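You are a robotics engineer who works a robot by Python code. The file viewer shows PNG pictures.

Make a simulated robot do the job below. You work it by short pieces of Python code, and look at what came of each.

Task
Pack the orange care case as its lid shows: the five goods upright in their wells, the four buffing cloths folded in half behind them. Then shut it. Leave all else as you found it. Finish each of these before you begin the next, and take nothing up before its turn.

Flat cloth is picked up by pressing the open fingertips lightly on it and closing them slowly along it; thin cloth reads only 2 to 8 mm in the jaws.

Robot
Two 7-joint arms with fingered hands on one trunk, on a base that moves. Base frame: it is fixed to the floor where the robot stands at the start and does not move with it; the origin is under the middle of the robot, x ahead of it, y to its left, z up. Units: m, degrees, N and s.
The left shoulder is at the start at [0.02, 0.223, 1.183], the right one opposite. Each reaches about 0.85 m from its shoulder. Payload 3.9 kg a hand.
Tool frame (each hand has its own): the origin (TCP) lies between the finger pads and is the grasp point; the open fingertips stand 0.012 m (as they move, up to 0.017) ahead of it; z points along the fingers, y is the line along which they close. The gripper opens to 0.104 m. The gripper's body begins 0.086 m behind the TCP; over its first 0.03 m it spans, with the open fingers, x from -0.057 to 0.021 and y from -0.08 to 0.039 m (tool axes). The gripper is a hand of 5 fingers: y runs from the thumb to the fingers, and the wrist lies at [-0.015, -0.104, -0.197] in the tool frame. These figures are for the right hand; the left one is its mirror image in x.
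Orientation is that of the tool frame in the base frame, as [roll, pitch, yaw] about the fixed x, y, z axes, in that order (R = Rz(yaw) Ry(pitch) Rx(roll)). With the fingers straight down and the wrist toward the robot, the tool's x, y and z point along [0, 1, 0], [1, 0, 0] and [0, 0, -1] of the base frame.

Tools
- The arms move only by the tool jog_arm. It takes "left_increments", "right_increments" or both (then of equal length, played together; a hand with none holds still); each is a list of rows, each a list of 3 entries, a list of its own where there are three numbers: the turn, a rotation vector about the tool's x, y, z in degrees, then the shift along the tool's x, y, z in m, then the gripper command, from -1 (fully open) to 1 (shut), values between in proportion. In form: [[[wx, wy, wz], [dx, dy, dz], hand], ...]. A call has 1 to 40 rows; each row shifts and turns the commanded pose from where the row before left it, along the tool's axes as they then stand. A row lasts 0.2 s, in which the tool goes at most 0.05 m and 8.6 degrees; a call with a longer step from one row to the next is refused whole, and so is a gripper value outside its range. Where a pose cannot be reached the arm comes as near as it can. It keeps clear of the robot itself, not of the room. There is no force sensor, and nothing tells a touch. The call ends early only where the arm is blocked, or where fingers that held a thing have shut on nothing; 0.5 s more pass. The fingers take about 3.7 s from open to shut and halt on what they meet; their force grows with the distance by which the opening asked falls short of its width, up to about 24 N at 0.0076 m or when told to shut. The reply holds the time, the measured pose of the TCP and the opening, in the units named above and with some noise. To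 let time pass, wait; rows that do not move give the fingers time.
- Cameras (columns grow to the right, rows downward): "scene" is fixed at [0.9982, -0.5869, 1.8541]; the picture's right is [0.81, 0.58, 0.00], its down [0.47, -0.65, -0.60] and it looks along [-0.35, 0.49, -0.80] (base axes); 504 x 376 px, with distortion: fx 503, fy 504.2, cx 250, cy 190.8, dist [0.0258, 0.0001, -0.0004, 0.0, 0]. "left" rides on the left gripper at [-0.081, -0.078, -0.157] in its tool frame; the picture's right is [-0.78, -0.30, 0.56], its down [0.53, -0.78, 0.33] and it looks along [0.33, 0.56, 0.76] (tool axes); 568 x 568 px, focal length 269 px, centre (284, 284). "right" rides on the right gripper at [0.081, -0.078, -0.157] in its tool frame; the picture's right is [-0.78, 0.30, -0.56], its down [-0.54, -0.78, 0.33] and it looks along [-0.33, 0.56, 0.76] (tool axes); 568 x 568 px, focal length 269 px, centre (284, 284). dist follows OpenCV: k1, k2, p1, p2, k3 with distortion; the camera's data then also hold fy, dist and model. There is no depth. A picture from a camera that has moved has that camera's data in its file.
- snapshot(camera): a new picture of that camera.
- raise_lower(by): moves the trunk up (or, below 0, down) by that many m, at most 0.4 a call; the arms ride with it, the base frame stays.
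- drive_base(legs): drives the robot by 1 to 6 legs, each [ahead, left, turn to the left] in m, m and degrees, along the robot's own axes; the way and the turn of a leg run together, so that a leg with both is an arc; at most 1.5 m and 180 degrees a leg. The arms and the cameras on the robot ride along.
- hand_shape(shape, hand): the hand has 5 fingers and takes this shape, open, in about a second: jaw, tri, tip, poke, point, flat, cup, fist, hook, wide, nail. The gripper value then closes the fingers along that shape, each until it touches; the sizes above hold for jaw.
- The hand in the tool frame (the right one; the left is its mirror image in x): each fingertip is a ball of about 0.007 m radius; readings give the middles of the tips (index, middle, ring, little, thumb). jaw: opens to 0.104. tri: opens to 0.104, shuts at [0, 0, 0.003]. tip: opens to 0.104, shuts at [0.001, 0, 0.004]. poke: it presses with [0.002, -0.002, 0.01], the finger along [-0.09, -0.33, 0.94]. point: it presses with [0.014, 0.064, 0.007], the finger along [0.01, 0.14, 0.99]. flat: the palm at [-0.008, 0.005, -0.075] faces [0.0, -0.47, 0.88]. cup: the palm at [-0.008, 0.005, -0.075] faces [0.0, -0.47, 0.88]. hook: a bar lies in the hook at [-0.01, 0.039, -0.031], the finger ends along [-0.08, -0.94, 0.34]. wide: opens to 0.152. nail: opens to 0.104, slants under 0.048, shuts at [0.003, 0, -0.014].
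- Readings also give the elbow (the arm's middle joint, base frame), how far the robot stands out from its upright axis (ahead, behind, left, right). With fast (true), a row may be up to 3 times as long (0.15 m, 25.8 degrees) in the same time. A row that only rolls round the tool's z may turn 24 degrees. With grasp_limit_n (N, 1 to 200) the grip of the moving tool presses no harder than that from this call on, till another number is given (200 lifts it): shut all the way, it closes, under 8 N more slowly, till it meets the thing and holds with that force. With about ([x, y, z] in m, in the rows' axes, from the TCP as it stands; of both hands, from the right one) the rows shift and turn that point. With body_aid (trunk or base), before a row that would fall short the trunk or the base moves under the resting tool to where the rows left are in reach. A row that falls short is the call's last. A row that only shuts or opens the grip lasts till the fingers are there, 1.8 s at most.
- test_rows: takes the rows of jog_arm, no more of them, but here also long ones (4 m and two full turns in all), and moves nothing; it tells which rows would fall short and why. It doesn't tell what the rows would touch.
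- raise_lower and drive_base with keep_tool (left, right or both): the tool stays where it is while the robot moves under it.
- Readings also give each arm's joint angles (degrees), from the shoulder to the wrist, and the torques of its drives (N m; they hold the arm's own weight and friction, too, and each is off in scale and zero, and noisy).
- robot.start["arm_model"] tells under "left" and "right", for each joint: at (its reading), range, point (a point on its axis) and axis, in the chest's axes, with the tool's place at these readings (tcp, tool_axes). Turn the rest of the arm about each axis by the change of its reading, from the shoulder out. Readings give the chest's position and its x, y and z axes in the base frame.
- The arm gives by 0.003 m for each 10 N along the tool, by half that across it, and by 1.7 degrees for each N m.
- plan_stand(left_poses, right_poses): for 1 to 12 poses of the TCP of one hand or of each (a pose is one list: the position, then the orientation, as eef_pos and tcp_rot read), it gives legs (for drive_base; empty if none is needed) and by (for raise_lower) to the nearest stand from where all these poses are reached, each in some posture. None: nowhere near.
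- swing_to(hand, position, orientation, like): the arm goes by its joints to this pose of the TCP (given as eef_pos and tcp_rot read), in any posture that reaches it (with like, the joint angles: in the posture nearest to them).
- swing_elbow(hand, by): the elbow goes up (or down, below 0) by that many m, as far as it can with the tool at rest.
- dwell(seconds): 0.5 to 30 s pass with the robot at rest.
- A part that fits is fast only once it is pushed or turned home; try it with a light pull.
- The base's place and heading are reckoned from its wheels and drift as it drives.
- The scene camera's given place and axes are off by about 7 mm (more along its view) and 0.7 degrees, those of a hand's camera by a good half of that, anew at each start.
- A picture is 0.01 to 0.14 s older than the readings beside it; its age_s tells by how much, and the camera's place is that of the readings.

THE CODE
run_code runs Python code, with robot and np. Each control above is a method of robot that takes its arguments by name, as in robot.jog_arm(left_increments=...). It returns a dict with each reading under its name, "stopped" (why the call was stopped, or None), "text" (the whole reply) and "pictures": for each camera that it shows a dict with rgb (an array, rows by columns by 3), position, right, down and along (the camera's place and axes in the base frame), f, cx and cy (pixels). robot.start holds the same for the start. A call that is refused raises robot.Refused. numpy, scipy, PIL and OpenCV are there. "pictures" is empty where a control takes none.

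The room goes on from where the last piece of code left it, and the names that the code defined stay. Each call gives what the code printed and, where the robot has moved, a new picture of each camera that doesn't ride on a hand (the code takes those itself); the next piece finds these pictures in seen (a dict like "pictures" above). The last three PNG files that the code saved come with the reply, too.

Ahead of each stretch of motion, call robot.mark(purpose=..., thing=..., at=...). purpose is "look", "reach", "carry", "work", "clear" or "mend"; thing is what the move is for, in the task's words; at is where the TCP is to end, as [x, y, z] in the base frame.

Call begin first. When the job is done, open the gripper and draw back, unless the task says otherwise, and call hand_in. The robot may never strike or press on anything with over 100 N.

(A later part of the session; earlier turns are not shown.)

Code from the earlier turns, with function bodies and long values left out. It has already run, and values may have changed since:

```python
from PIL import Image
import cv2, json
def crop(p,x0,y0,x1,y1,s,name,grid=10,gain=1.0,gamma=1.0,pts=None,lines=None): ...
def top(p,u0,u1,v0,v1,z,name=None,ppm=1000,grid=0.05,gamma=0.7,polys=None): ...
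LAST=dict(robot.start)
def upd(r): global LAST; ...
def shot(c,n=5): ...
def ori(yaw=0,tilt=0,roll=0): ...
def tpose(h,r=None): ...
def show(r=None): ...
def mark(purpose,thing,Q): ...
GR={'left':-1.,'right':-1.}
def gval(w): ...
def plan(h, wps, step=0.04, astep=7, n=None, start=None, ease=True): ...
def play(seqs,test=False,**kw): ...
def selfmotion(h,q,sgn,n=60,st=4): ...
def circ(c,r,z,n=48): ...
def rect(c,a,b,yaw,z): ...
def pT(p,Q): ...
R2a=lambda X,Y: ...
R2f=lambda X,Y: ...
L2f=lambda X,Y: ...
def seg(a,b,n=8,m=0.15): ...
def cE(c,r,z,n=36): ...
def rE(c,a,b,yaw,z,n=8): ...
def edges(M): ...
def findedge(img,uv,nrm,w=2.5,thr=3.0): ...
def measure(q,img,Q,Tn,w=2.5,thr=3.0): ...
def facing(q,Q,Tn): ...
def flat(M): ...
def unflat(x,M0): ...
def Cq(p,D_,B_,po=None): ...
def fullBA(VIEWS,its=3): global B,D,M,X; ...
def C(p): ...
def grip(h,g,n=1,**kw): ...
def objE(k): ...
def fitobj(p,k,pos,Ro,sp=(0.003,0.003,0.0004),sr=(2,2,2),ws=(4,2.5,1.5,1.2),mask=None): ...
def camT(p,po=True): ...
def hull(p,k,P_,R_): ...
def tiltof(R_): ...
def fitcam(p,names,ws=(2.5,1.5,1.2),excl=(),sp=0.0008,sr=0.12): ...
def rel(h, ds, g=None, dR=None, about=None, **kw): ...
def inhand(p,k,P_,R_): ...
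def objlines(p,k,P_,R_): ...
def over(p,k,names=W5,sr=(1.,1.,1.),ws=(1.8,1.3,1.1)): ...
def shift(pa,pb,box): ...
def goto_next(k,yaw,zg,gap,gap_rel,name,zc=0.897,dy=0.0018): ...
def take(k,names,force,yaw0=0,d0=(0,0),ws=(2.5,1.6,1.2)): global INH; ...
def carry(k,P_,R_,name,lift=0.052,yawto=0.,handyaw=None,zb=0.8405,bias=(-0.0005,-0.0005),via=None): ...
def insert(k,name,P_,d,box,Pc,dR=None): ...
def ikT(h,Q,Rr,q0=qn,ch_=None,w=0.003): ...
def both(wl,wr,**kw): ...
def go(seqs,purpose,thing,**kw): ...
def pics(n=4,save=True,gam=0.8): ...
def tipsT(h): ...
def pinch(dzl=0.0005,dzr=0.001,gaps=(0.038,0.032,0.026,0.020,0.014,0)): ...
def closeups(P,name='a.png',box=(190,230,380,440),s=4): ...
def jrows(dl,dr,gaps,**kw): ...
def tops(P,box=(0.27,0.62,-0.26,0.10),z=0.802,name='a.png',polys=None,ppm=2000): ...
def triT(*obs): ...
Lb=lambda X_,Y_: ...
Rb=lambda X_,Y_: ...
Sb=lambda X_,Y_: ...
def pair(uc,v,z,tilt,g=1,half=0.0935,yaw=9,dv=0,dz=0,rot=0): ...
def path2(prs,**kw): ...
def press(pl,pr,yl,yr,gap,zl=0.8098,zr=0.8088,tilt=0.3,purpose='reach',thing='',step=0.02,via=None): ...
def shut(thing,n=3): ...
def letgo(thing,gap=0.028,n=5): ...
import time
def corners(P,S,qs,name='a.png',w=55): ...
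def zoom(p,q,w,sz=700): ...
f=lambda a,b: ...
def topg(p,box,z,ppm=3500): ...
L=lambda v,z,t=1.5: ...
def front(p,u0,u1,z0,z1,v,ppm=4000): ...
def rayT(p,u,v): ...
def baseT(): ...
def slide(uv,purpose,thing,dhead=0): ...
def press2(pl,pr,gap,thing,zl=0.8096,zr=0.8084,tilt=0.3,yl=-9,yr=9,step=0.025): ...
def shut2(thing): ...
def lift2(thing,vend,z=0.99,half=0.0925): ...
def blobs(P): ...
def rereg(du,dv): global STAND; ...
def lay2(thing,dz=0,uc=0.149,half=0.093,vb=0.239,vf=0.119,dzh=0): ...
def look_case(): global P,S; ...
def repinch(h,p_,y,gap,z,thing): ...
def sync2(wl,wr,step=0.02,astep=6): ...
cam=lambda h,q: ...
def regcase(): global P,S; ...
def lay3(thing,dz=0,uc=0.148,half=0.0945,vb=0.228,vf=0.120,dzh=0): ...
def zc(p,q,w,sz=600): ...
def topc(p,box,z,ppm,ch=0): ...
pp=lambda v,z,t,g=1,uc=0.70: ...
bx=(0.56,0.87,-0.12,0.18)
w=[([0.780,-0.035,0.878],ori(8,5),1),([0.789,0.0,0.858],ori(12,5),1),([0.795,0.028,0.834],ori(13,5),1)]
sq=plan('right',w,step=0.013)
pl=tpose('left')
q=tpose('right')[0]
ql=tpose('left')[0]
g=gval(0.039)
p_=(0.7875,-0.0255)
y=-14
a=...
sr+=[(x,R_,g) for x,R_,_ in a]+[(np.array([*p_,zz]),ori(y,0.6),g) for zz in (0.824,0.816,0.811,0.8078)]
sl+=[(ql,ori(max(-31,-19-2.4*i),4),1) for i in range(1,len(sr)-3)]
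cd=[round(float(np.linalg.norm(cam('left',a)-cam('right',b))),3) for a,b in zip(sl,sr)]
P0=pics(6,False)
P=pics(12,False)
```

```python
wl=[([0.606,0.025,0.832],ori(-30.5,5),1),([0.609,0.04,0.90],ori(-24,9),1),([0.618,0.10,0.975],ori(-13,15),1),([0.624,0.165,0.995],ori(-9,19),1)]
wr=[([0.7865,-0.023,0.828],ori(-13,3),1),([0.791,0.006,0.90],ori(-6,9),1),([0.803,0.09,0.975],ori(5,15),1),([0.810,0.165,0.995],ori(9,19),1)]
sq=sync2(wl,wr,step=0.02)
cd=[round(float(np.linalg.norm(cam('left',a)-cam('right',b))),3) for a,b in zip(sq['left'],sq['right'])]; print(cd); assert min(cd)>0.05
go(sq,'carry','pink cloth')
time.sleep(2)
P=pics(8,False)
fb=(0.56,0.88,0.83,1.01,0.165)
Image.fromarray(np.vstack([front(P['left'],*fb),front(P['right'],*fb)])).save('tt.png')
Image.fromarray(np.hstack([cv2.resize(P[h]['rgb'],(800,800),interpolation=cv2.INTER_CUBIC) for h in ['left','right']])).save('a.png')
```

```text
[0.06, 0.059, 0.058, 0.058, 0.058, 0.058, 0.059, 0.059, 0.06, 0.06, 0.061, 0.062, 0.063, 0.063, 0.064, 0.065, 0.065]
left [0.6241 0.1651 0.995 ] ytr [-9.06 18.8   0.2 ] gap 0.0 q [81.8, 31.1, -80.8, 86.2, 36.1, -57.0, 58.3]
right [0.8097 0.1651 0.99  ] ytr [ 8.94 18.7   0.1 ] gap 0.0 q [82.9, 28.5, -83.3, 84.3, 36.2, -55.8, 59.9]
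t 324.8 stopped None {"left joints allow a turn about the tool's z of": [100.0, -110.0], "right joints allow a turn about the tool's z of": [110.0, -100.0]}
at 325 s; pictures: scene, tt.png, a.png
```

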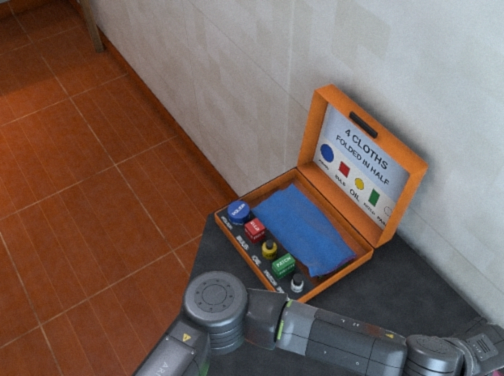

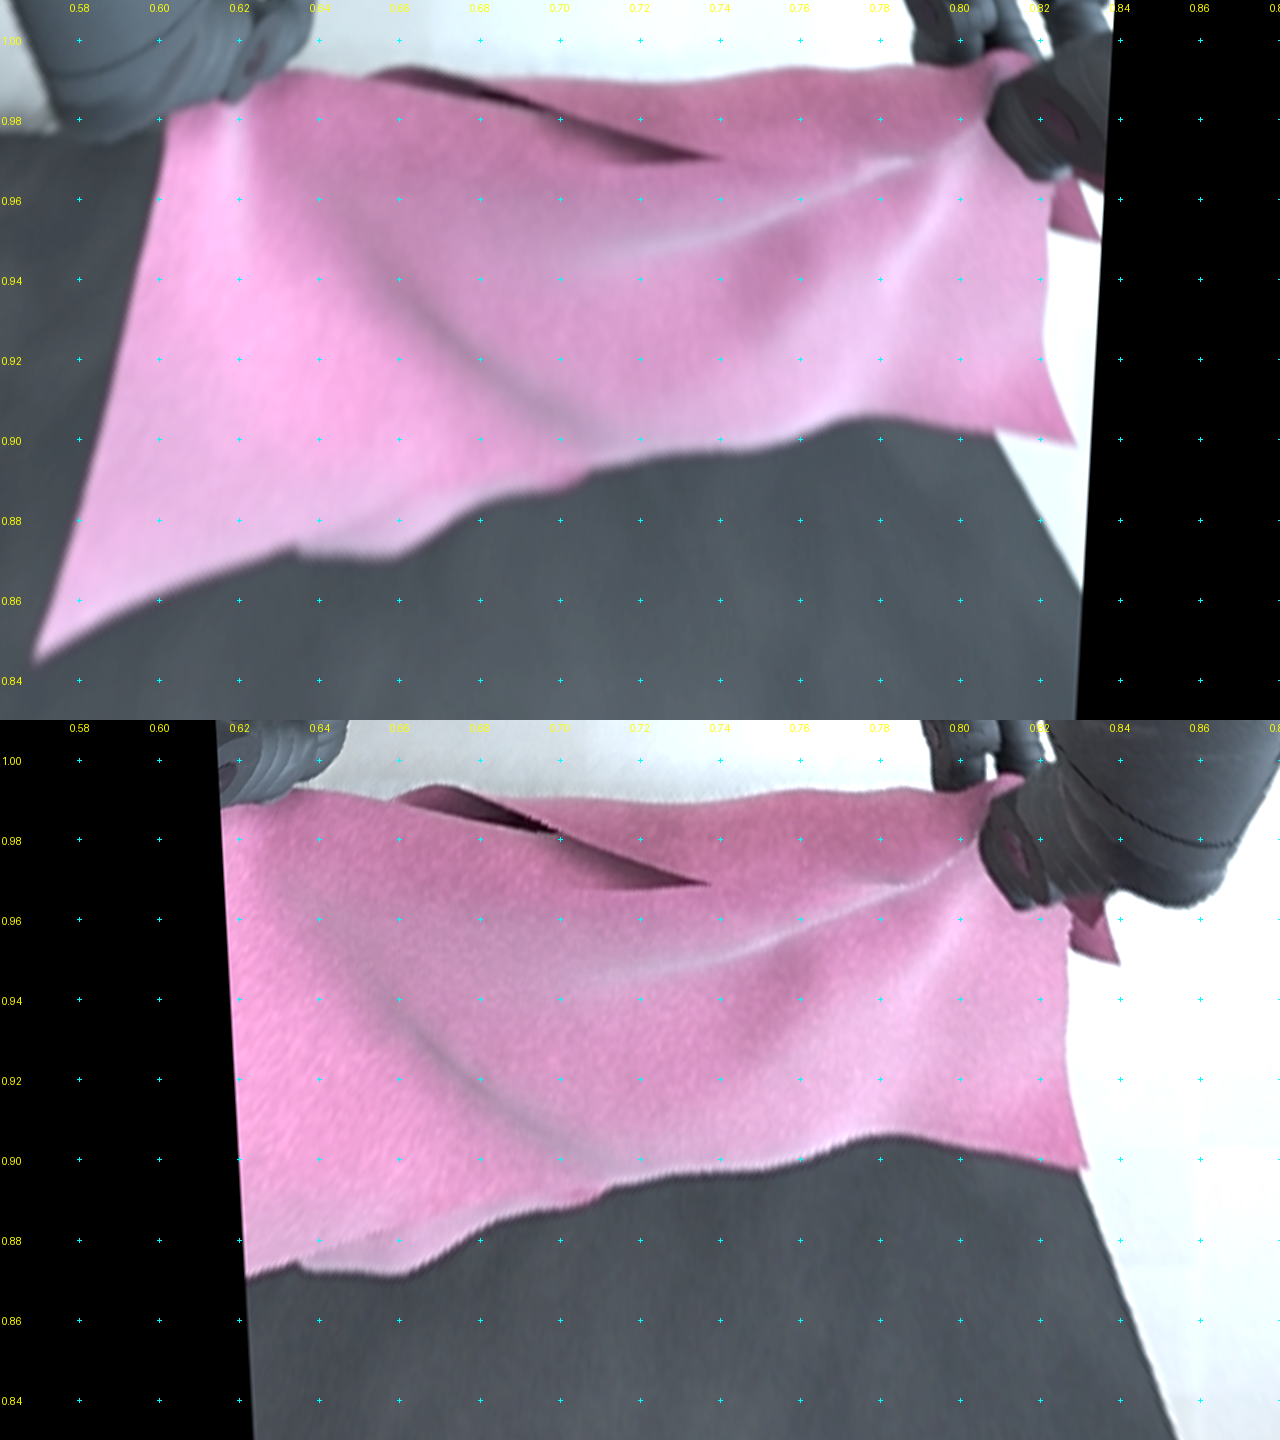

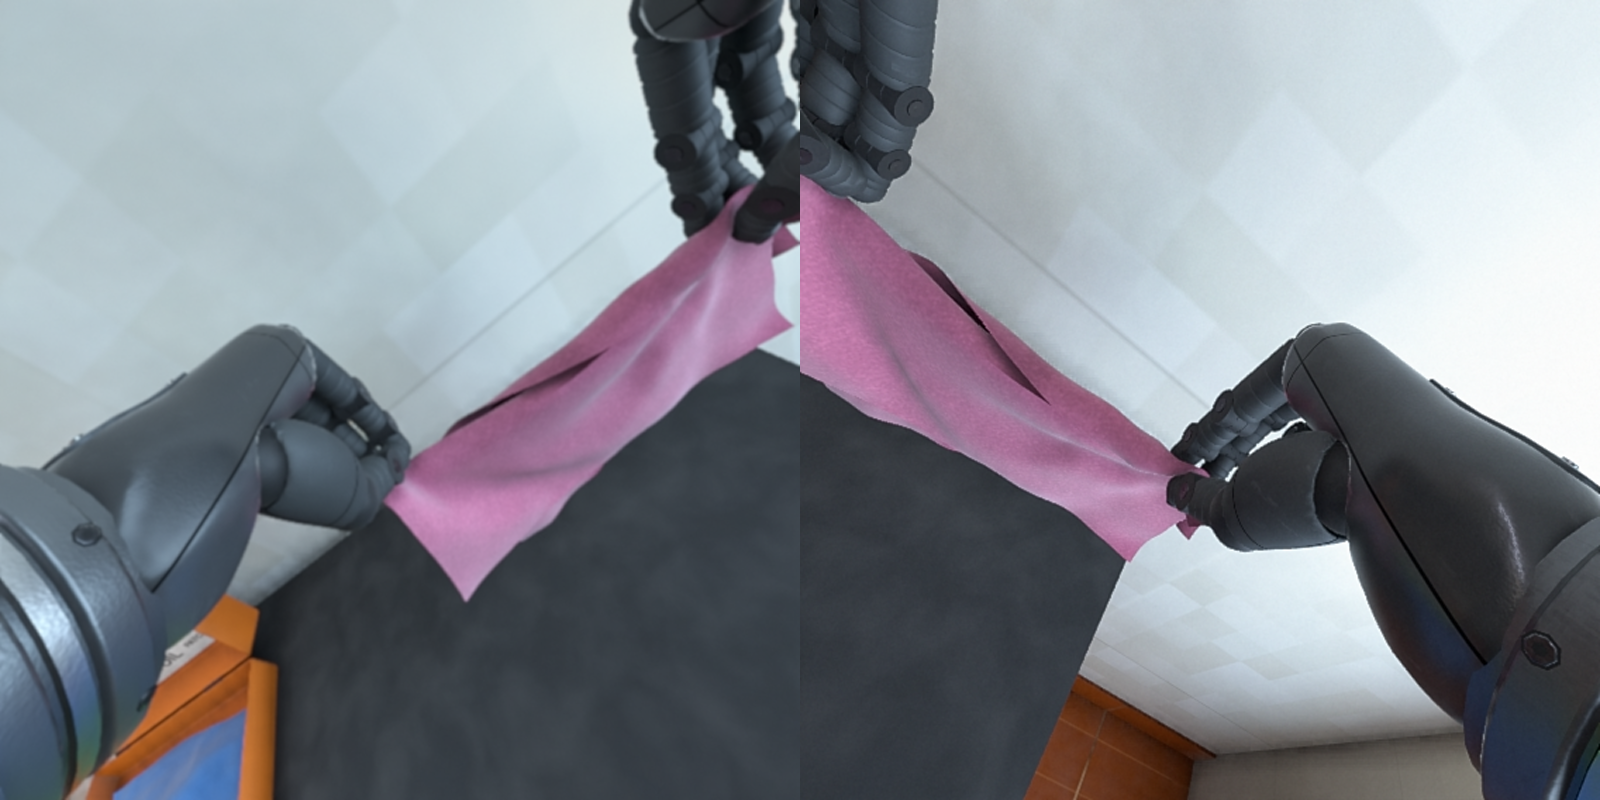

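```python
print(tpose('left'), tpose('right'), baseT())
P=pics(91)
```

```text
(array([0.6241, 0.1651, 0.995 ]), array([[-0.9875,  0.1501,  0.0475],
       [ 0.1574,  0.9347,  0.3188],
       [ 0.0035,  0.3223, -0.9466]])) (array([0.8097, 0.1651, 0.99  ]), array([[-0.9878, -0.1467, -0.0515],
       [-0.1554,  0.9358,  0.3165],
       [ 0.0017,  0.3206, -0.9472]])) [ 0.7208 -0.4967]
at 325 s; pictures: left.png, right.png
```

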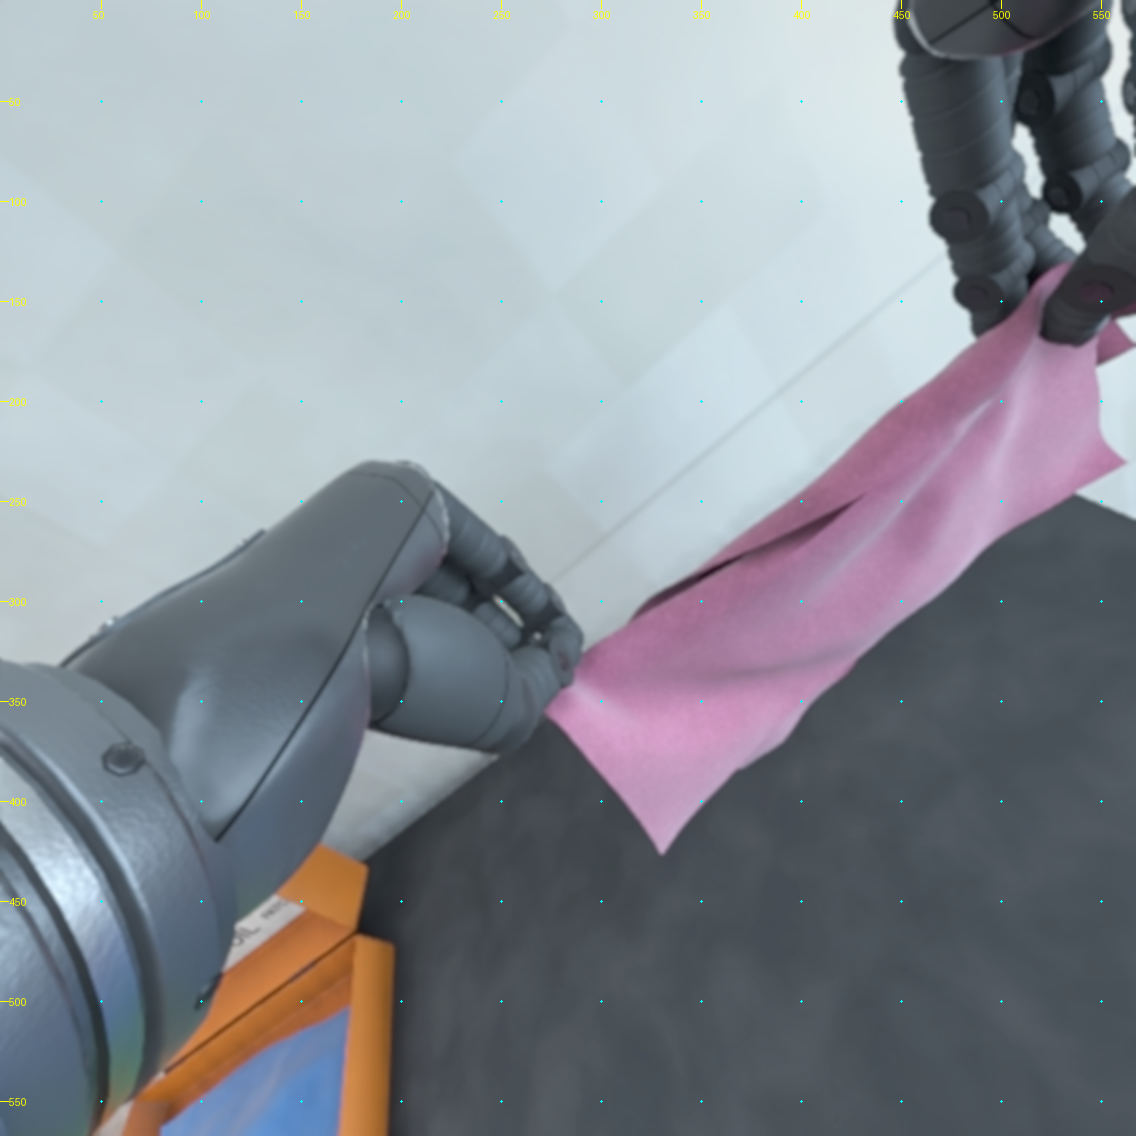

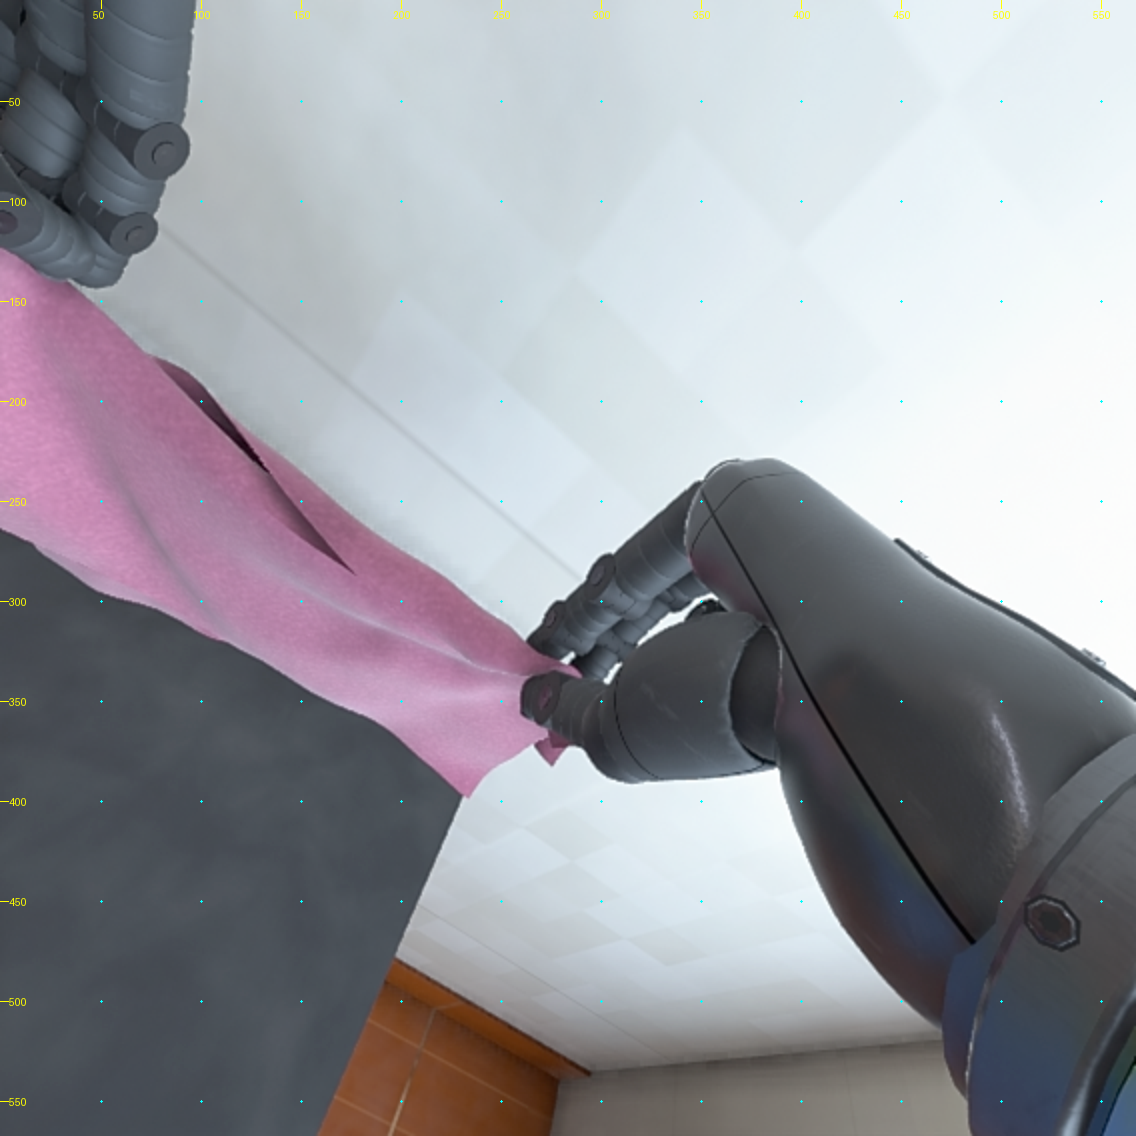

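```python
S=shot('scene',10)
crop(S,0,0,504,376,3,'s.png',grid=50,gamma=0.75)
crop(P['left'],480,100,568,260,8,'l.png',grid=10,gamma=0.8)
crop(P['right'],200,290,340,420,8,'r.png',grid=10,gamma=0.8)
print('FR',triT((P['left'],562,231),(P['right'],233,398)))
print('c2',triT((P['left'],567,173),(P['right'],276,382)))
print(tipsT('right'),tipsT('left'))
```

```text
FR (array([0.8341, 0.1703, 0.8904]), [array([0.7, 0.3]), array([ 0.2, -0.5])])
c2 (array([0.8485, 0.1779, 0.9337]), [array([ 0.1, -0. ]), array([ 0., -0.])])
[[0.8025 0.1714 0.9867]
 [0.8199 0.1726 0.9876]
 [0.8364 0.1694 0.9883]
 [0.8524 0.1696 1.0017]
 [0.8101 0.158  0.9832]] [[0.628  0.1756 0.995 ]
 [0.613  0.1605 0.9914]
 [0.5971 0.17   0.9942]
 [0.5832 0.1698 1.0069]
 [0.6252 0.1673 0.9992]]
at 325 s; pictures: s.png, l.png, r.png
```

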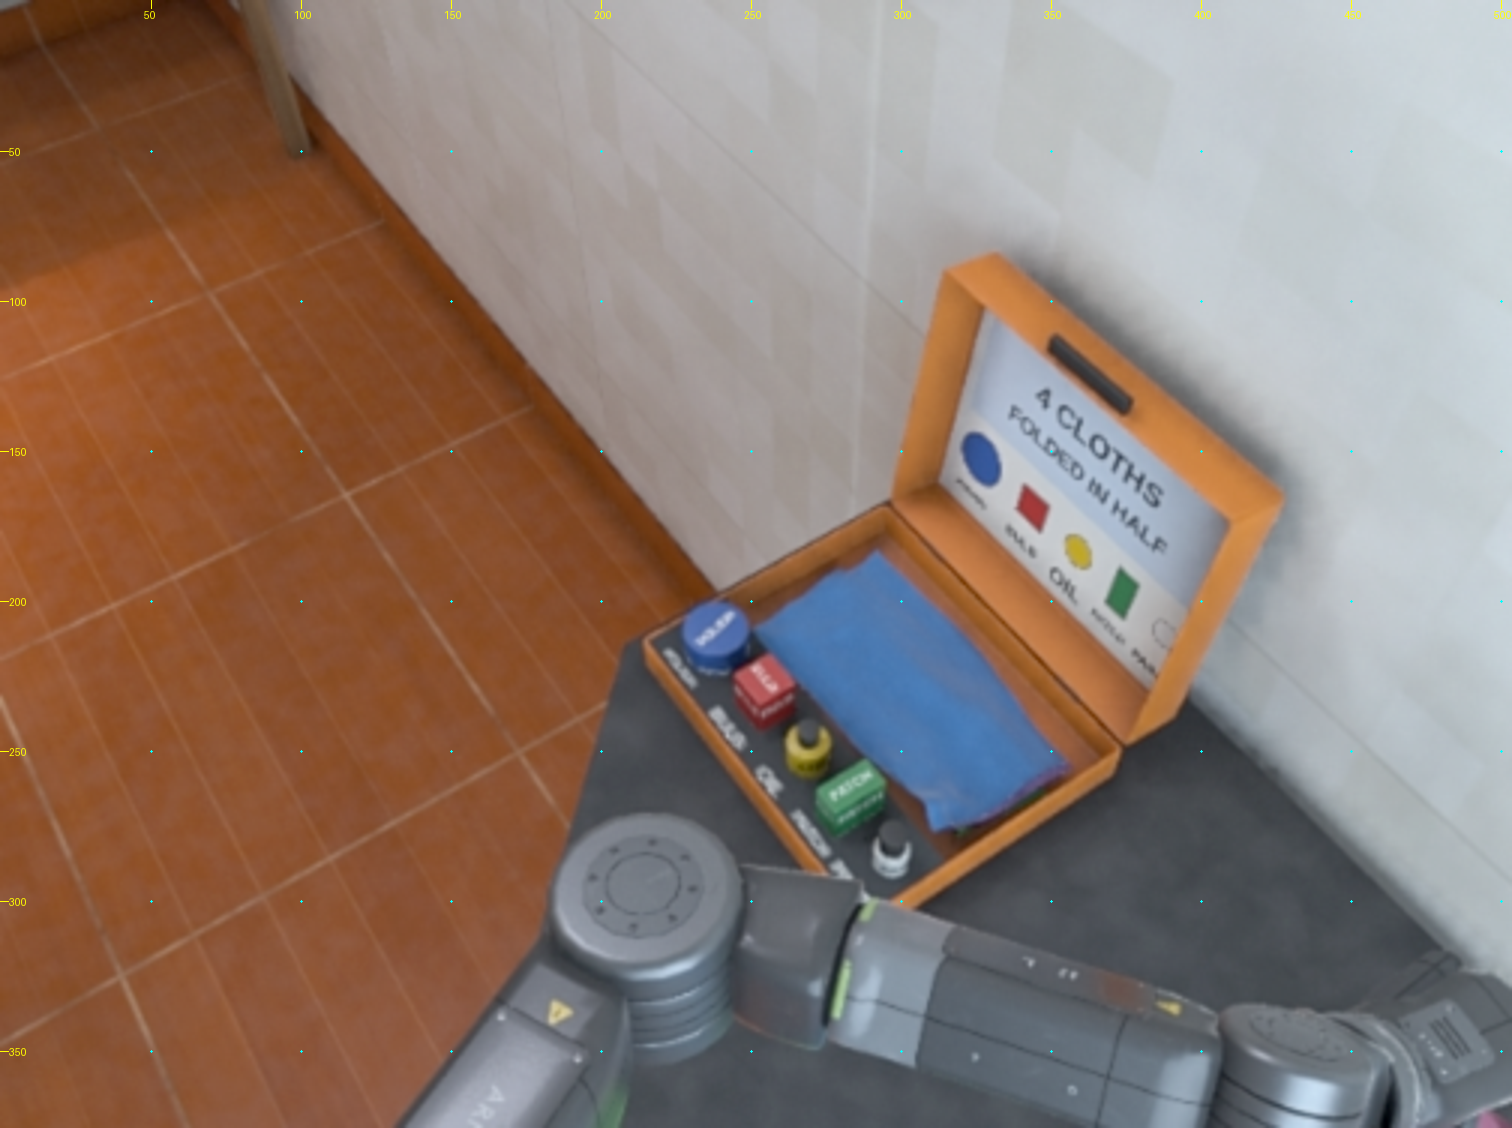

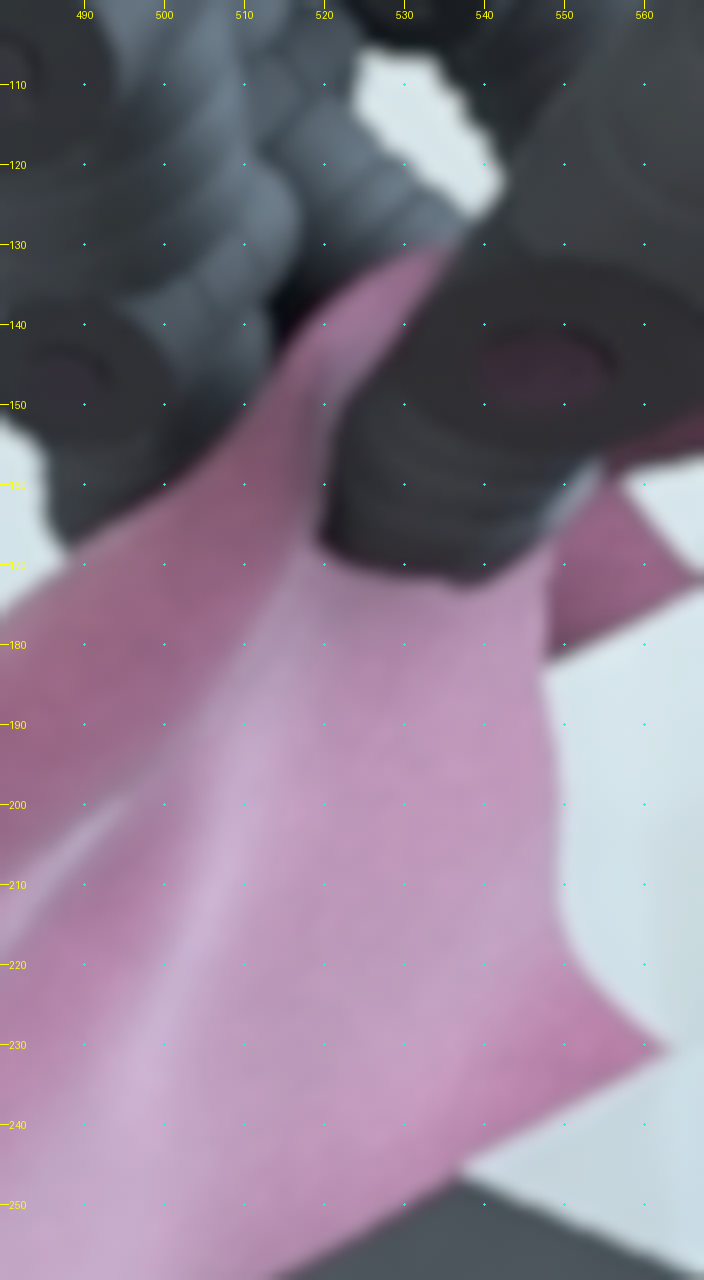

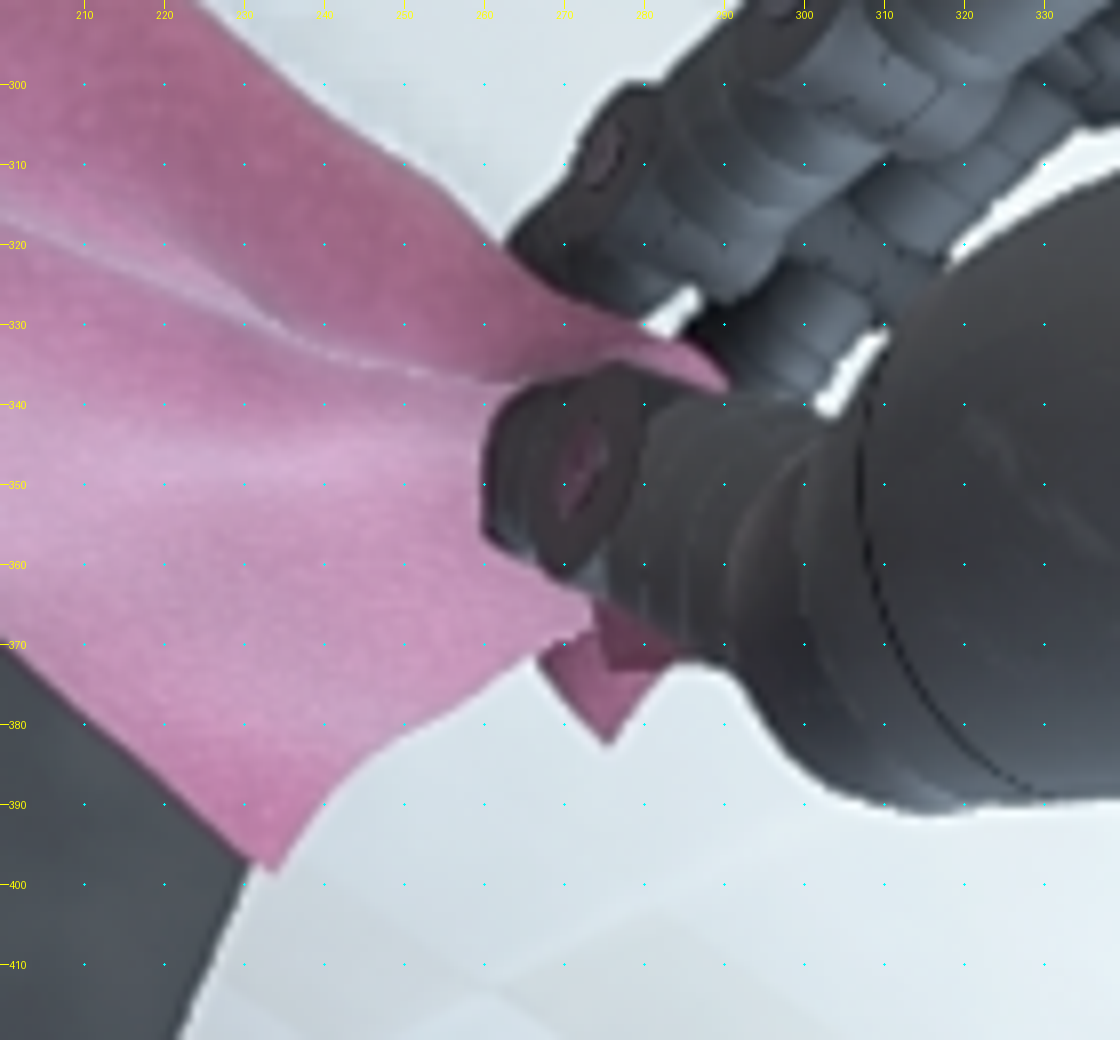

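```python
pp=lambda uc,v,z,t,g=1,d=0: pair(uc,v,z,t,g=g,half=0.093,dz=d)
seq=path2([pp(0.695,0.172,0.955,19,d=-0.004),pp(0.675,0.168,0.922,18,d=-0.006),pp(0.67,0.14,0.887,14,d=-0.005),pp(0.67,0.09,0.845,7,d=-0.002),pp(0.67,0.06,0.826,3),pp(0.67,0.045,0.818,1.5)],step=0.016)
go(seq,'mend','pink cloth')
time.sleep(0.8); P=pics(10)
tops(P,(0.50,0.84,0.0,0.24),0.805,'tt.png')
```

```text
left [0.5776 0.0455 0.8178] ytr [-9.06  1.7  -0.2 ] gap 0.0 q [67.3, 40.5, -86.8, 97.0, 35.3, -57.2, 62.7]
right [0.7639 0.0437 0.8186] ytr [9.24 1.4  0.1 ] gap 0.0 q [69.3, 24.4, -89.4, 90.7, 33.2, -63.8, 69.0]
t 329.3 stopped None {"left joints allow a turn about the tool's z of": [40.0, -150.0], "right joints allow a turn about the tool's z of": [110.0, -120.0]}
at 329 s; pictures: scene, left.png, right.png, tt.png
```

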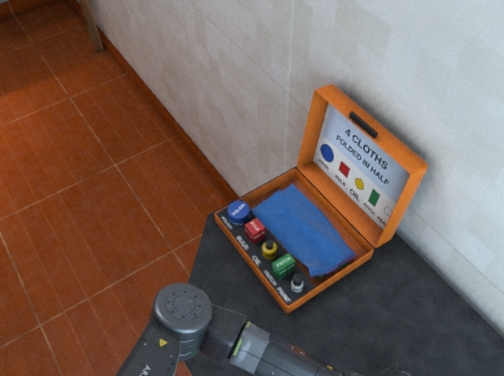

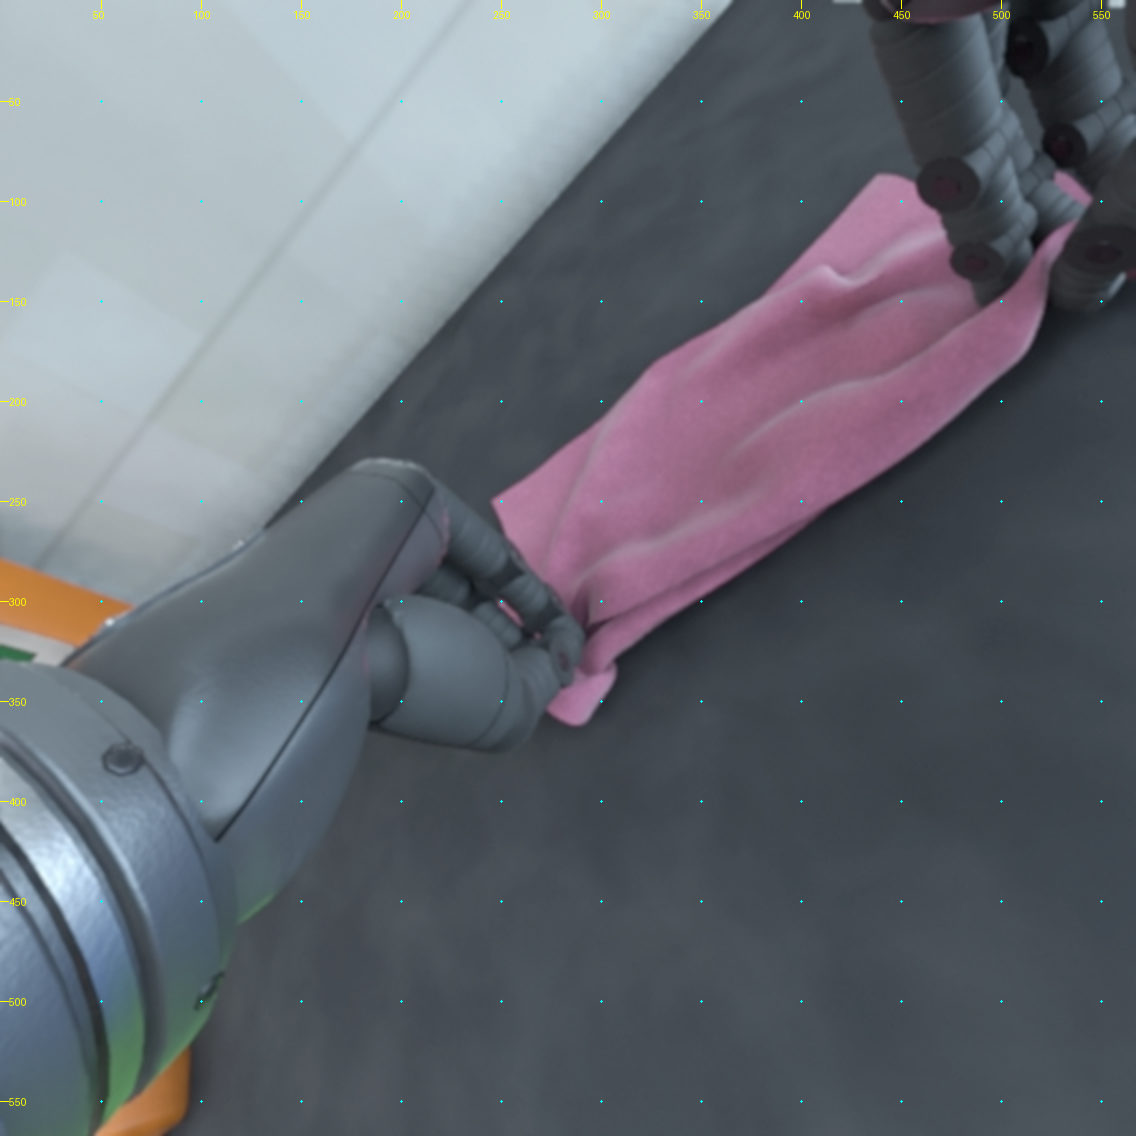

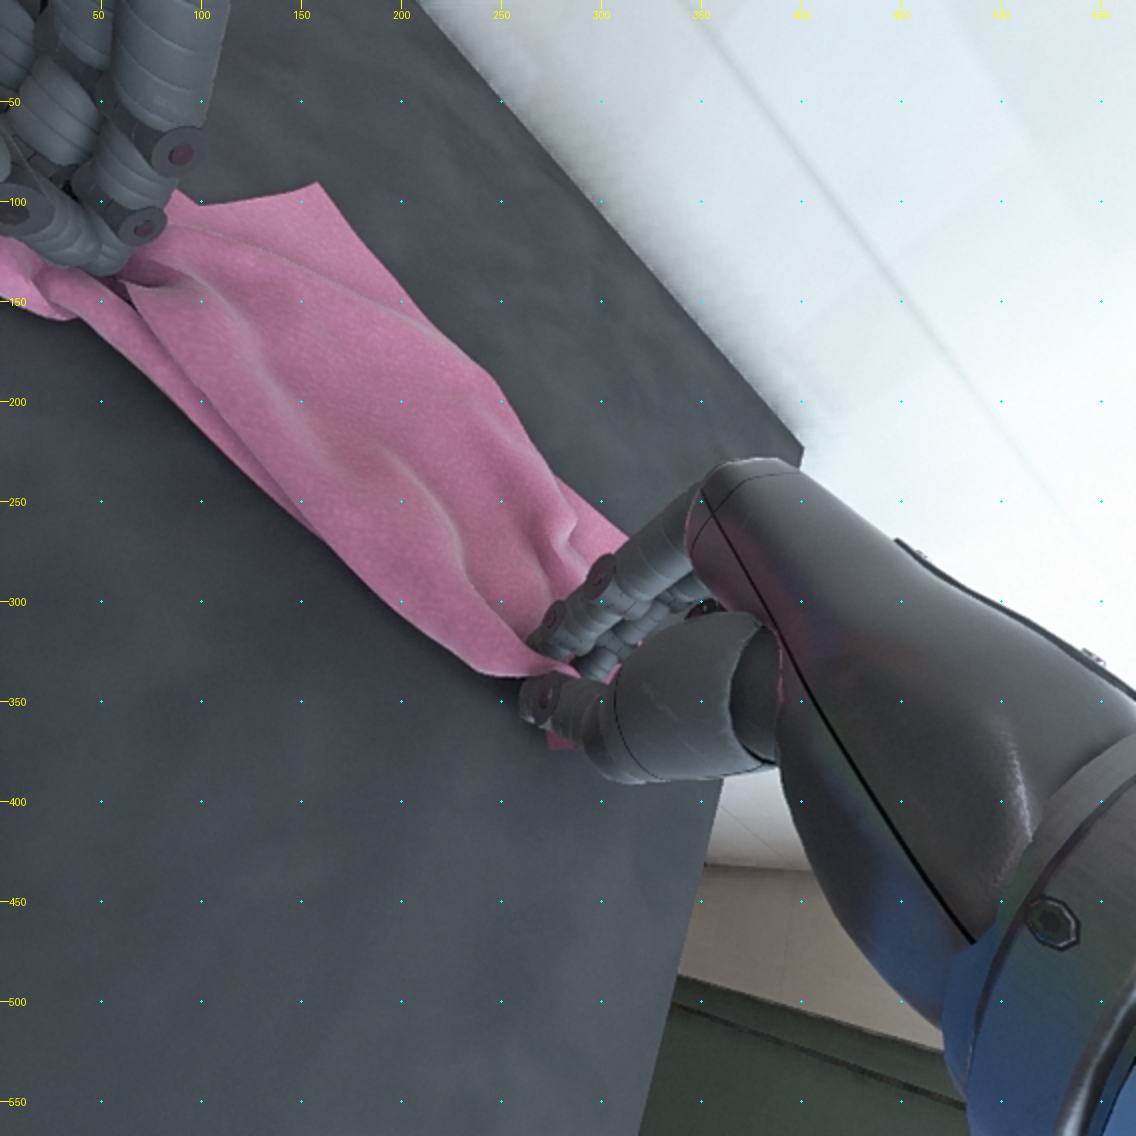

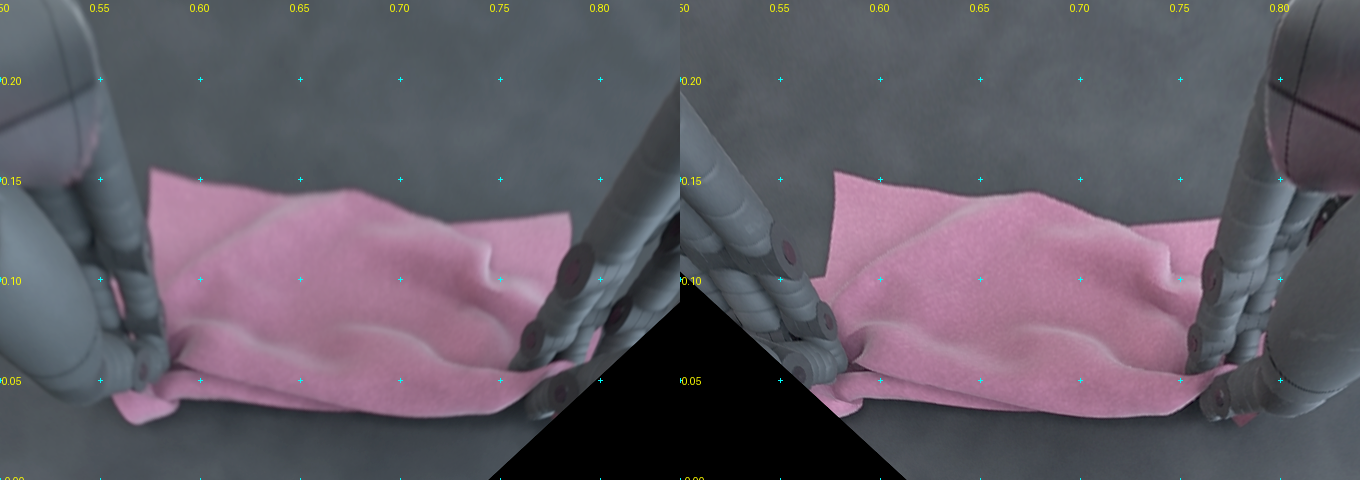

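```python
letgo('pink cloth',gap=0.024,n=4)
g=gval(0.05)
seq=path2([pair(0.671,0.05,0.85,2,g=gval(0.032),half=0.093),pair(0.677,0.10,0.882,3,g=g,half=0.092,dv=-0.005),pair(0.681,0.13,0.878,2,g=g,half=0.09,dv=-0.01)],step=0.02)
go(seq,'mend','pink cloth')
time.sleep(0.8); P=pics(10)
tops(P,(0.50,0.84,0.0,0.24),0.803,'tt.png')
```

```text
left [0.5777 0.0449 0.8203] ytr [-9.06  1.7  -0.2 ] gap 0.0182 q [68.3, 40.6, -87.9, 97.3, 35.7, -57.0, 63.4]
right [0.7637 0.0436 0.8216] ytr [9.24 1.4  0.1 ] gap 0.0252 q [69.5, 24.5, -89.2, 90.9, 33.5, -64.1, 68.9]
t 331.2 stopped None {"left joints allow a turn about the tool's z of": [140.0, -150.0], "right joints allow a turn about the tool's z of": [120.0, -120.0]}
left [0.5909 0.1407 0.8787] ytr [-9.16  2.1   0.1 ] gap 0.0486 q [76.8, 30.2, -85.0, 76.4, 49.7, -55.1, 47.9]
right [0.7711 0.12   0.878 ] ytr [ 8.74  2.1  -0.2 ] gap 0.049 q [76.5, 20.0, -85.5, 76.4, 44.0, -61.0, 56.6]
t 333.6 stopped None {"left joints allow a turn about the tool's z of": [80.0, -90.0], "right joints allow a turn about the tool's z of": [80.0, -80.0]}
at 334 s; pictures: scene, left.png, right.png, tt.png
```

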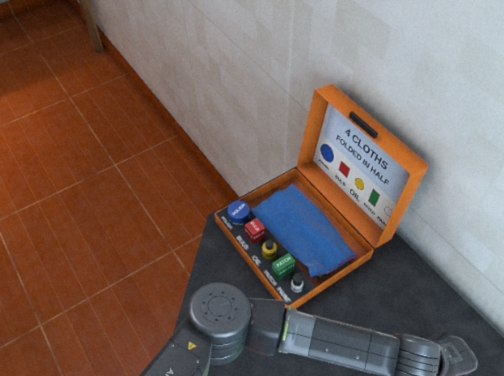

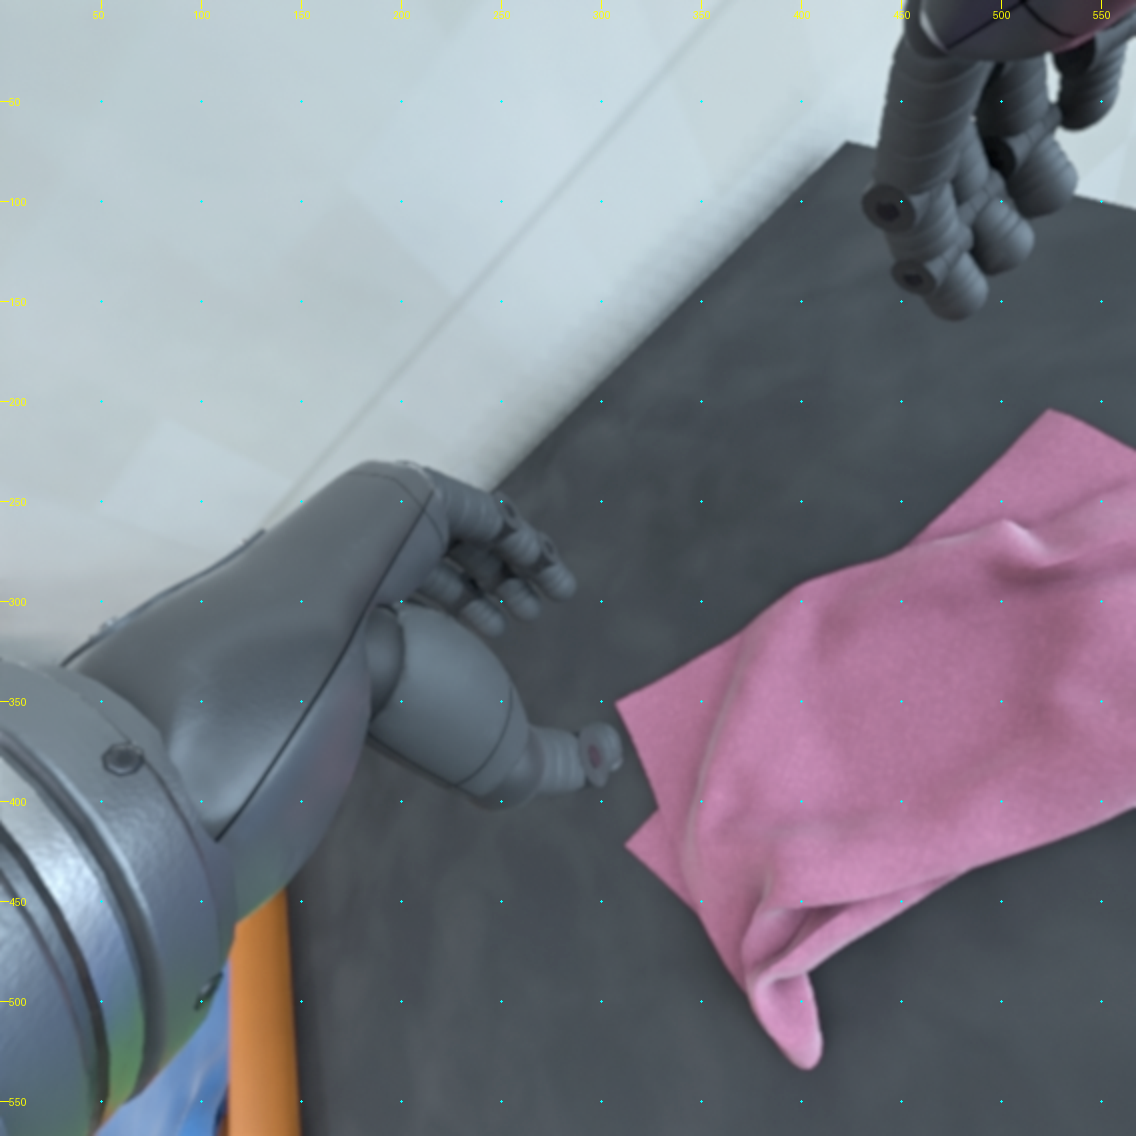

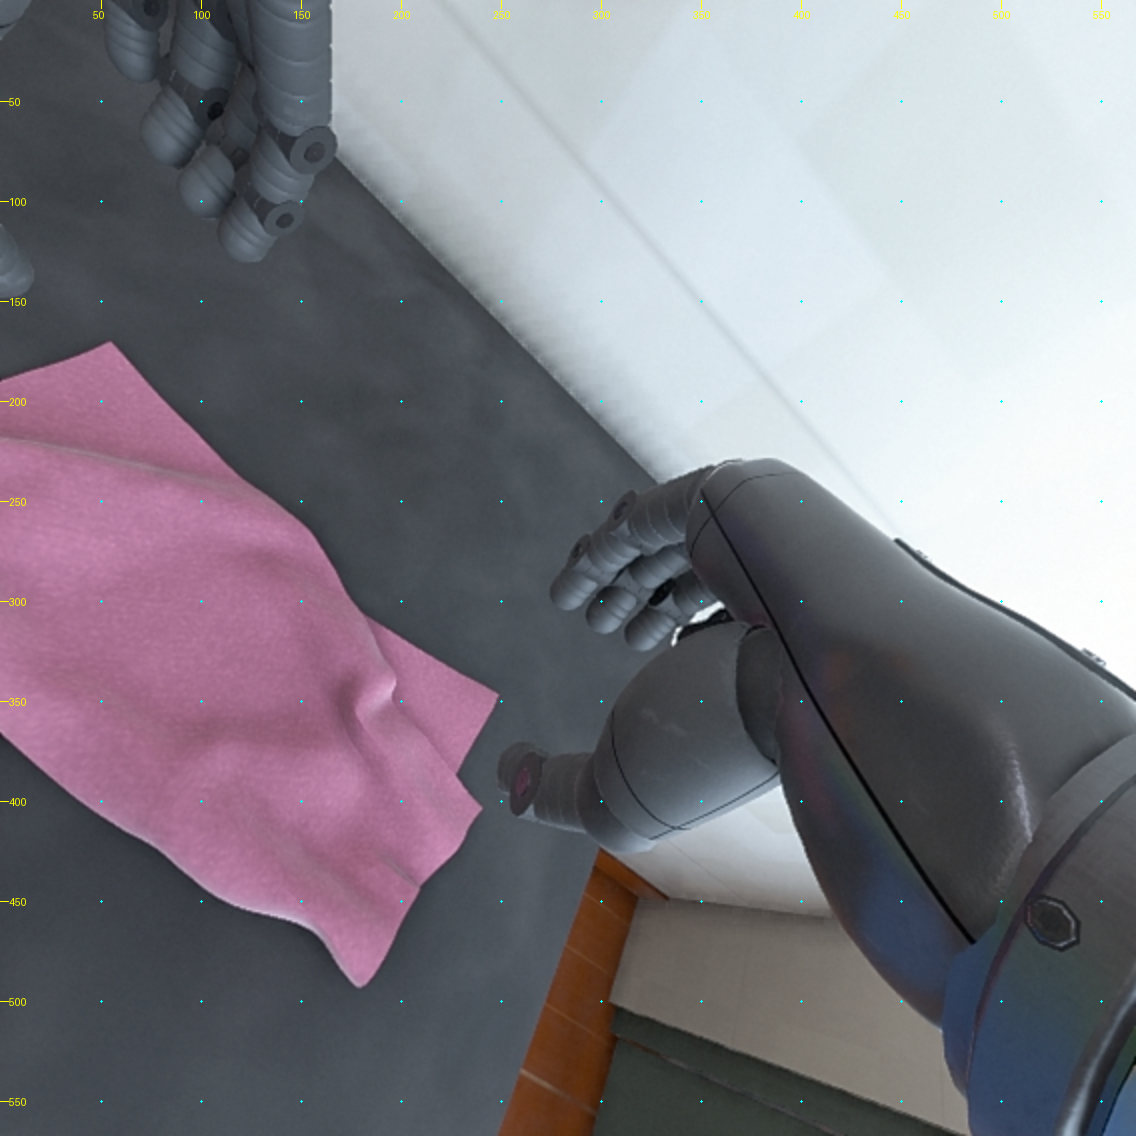

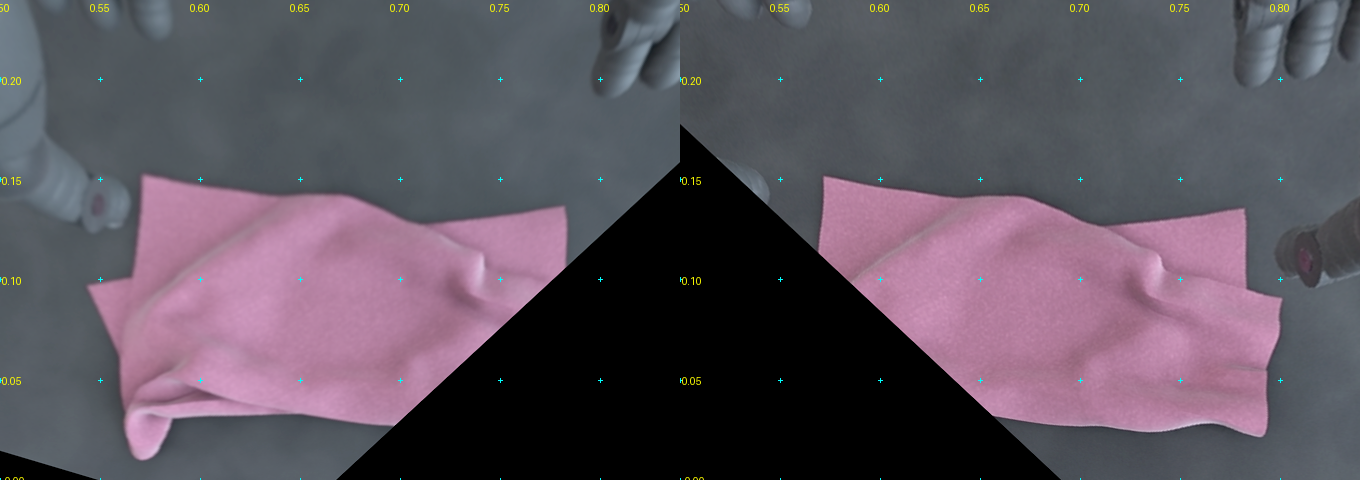

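```python
top(P['left'],0.52,0.64,0.0,0.17,0.802,'l.png',6000,grid=0.01)
top(P['right'],0.70,0.82,0.0,0.17,0.802,'r.png',6000,grid=0.01)
yl,yr=53,14
dl=np.array([-np.sin(np.radians(yl)),np.cos(np.radians(yl))]); dr=np.array([-np.sin(np.radians(yr)),np.cos(np.radians(yr))])
pl=np.array([0.5645,0.0835])+0.022*dl; pr=np.array([0.770,0.111])+0.024*dr
print(pl,pr)
sq=sync2([([0.56,0.112,0.862],ori(22,1),gval(0.038)),([*pl,0.83],ori(yl,0.3),gval(0.03))],[([0.772,0.13,0.858],ori(14,1),gval(0.04)),([*pr,0.83],ori(yr,0.3),gval(0.034))],step=0.02,astep=8)
print(len(sq['left']),[round(float(np.linalg.norm(cam('left',a[:2])-cam('right',b[:2]))),3) for a,b in zip(sq['left'],sq['right'])])
print(play(sq,test=True))
```

```text
[0.5469 0.0967] [0.7642 0.1343]
10 [0.05, 0.05, 0.052, 0.056, 0.06, 0.065, 0.071, 0.078, 0.085, 0.089]
every row is in reach
left fingertips at the last pose, as now bent (base frame): [[1.026, -0.145, 0.826], [1.012, -0.154, 0.826], [0.998, -0.164, 0.829], [0.984, -0.171, 0.842], [1.057, -0.203, 0.827]]
right fingertips at the last pose, as now bent (base frame): [[1.253, -0.179, 0.826], [1.27, -0.181, 0.826], [1.287, -0.182, 0.83], [1.302, -0.182, 0.842], [1.253, -0.244, 0.827]]
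at 334 s; pictures: scene, l.png, r.png
```

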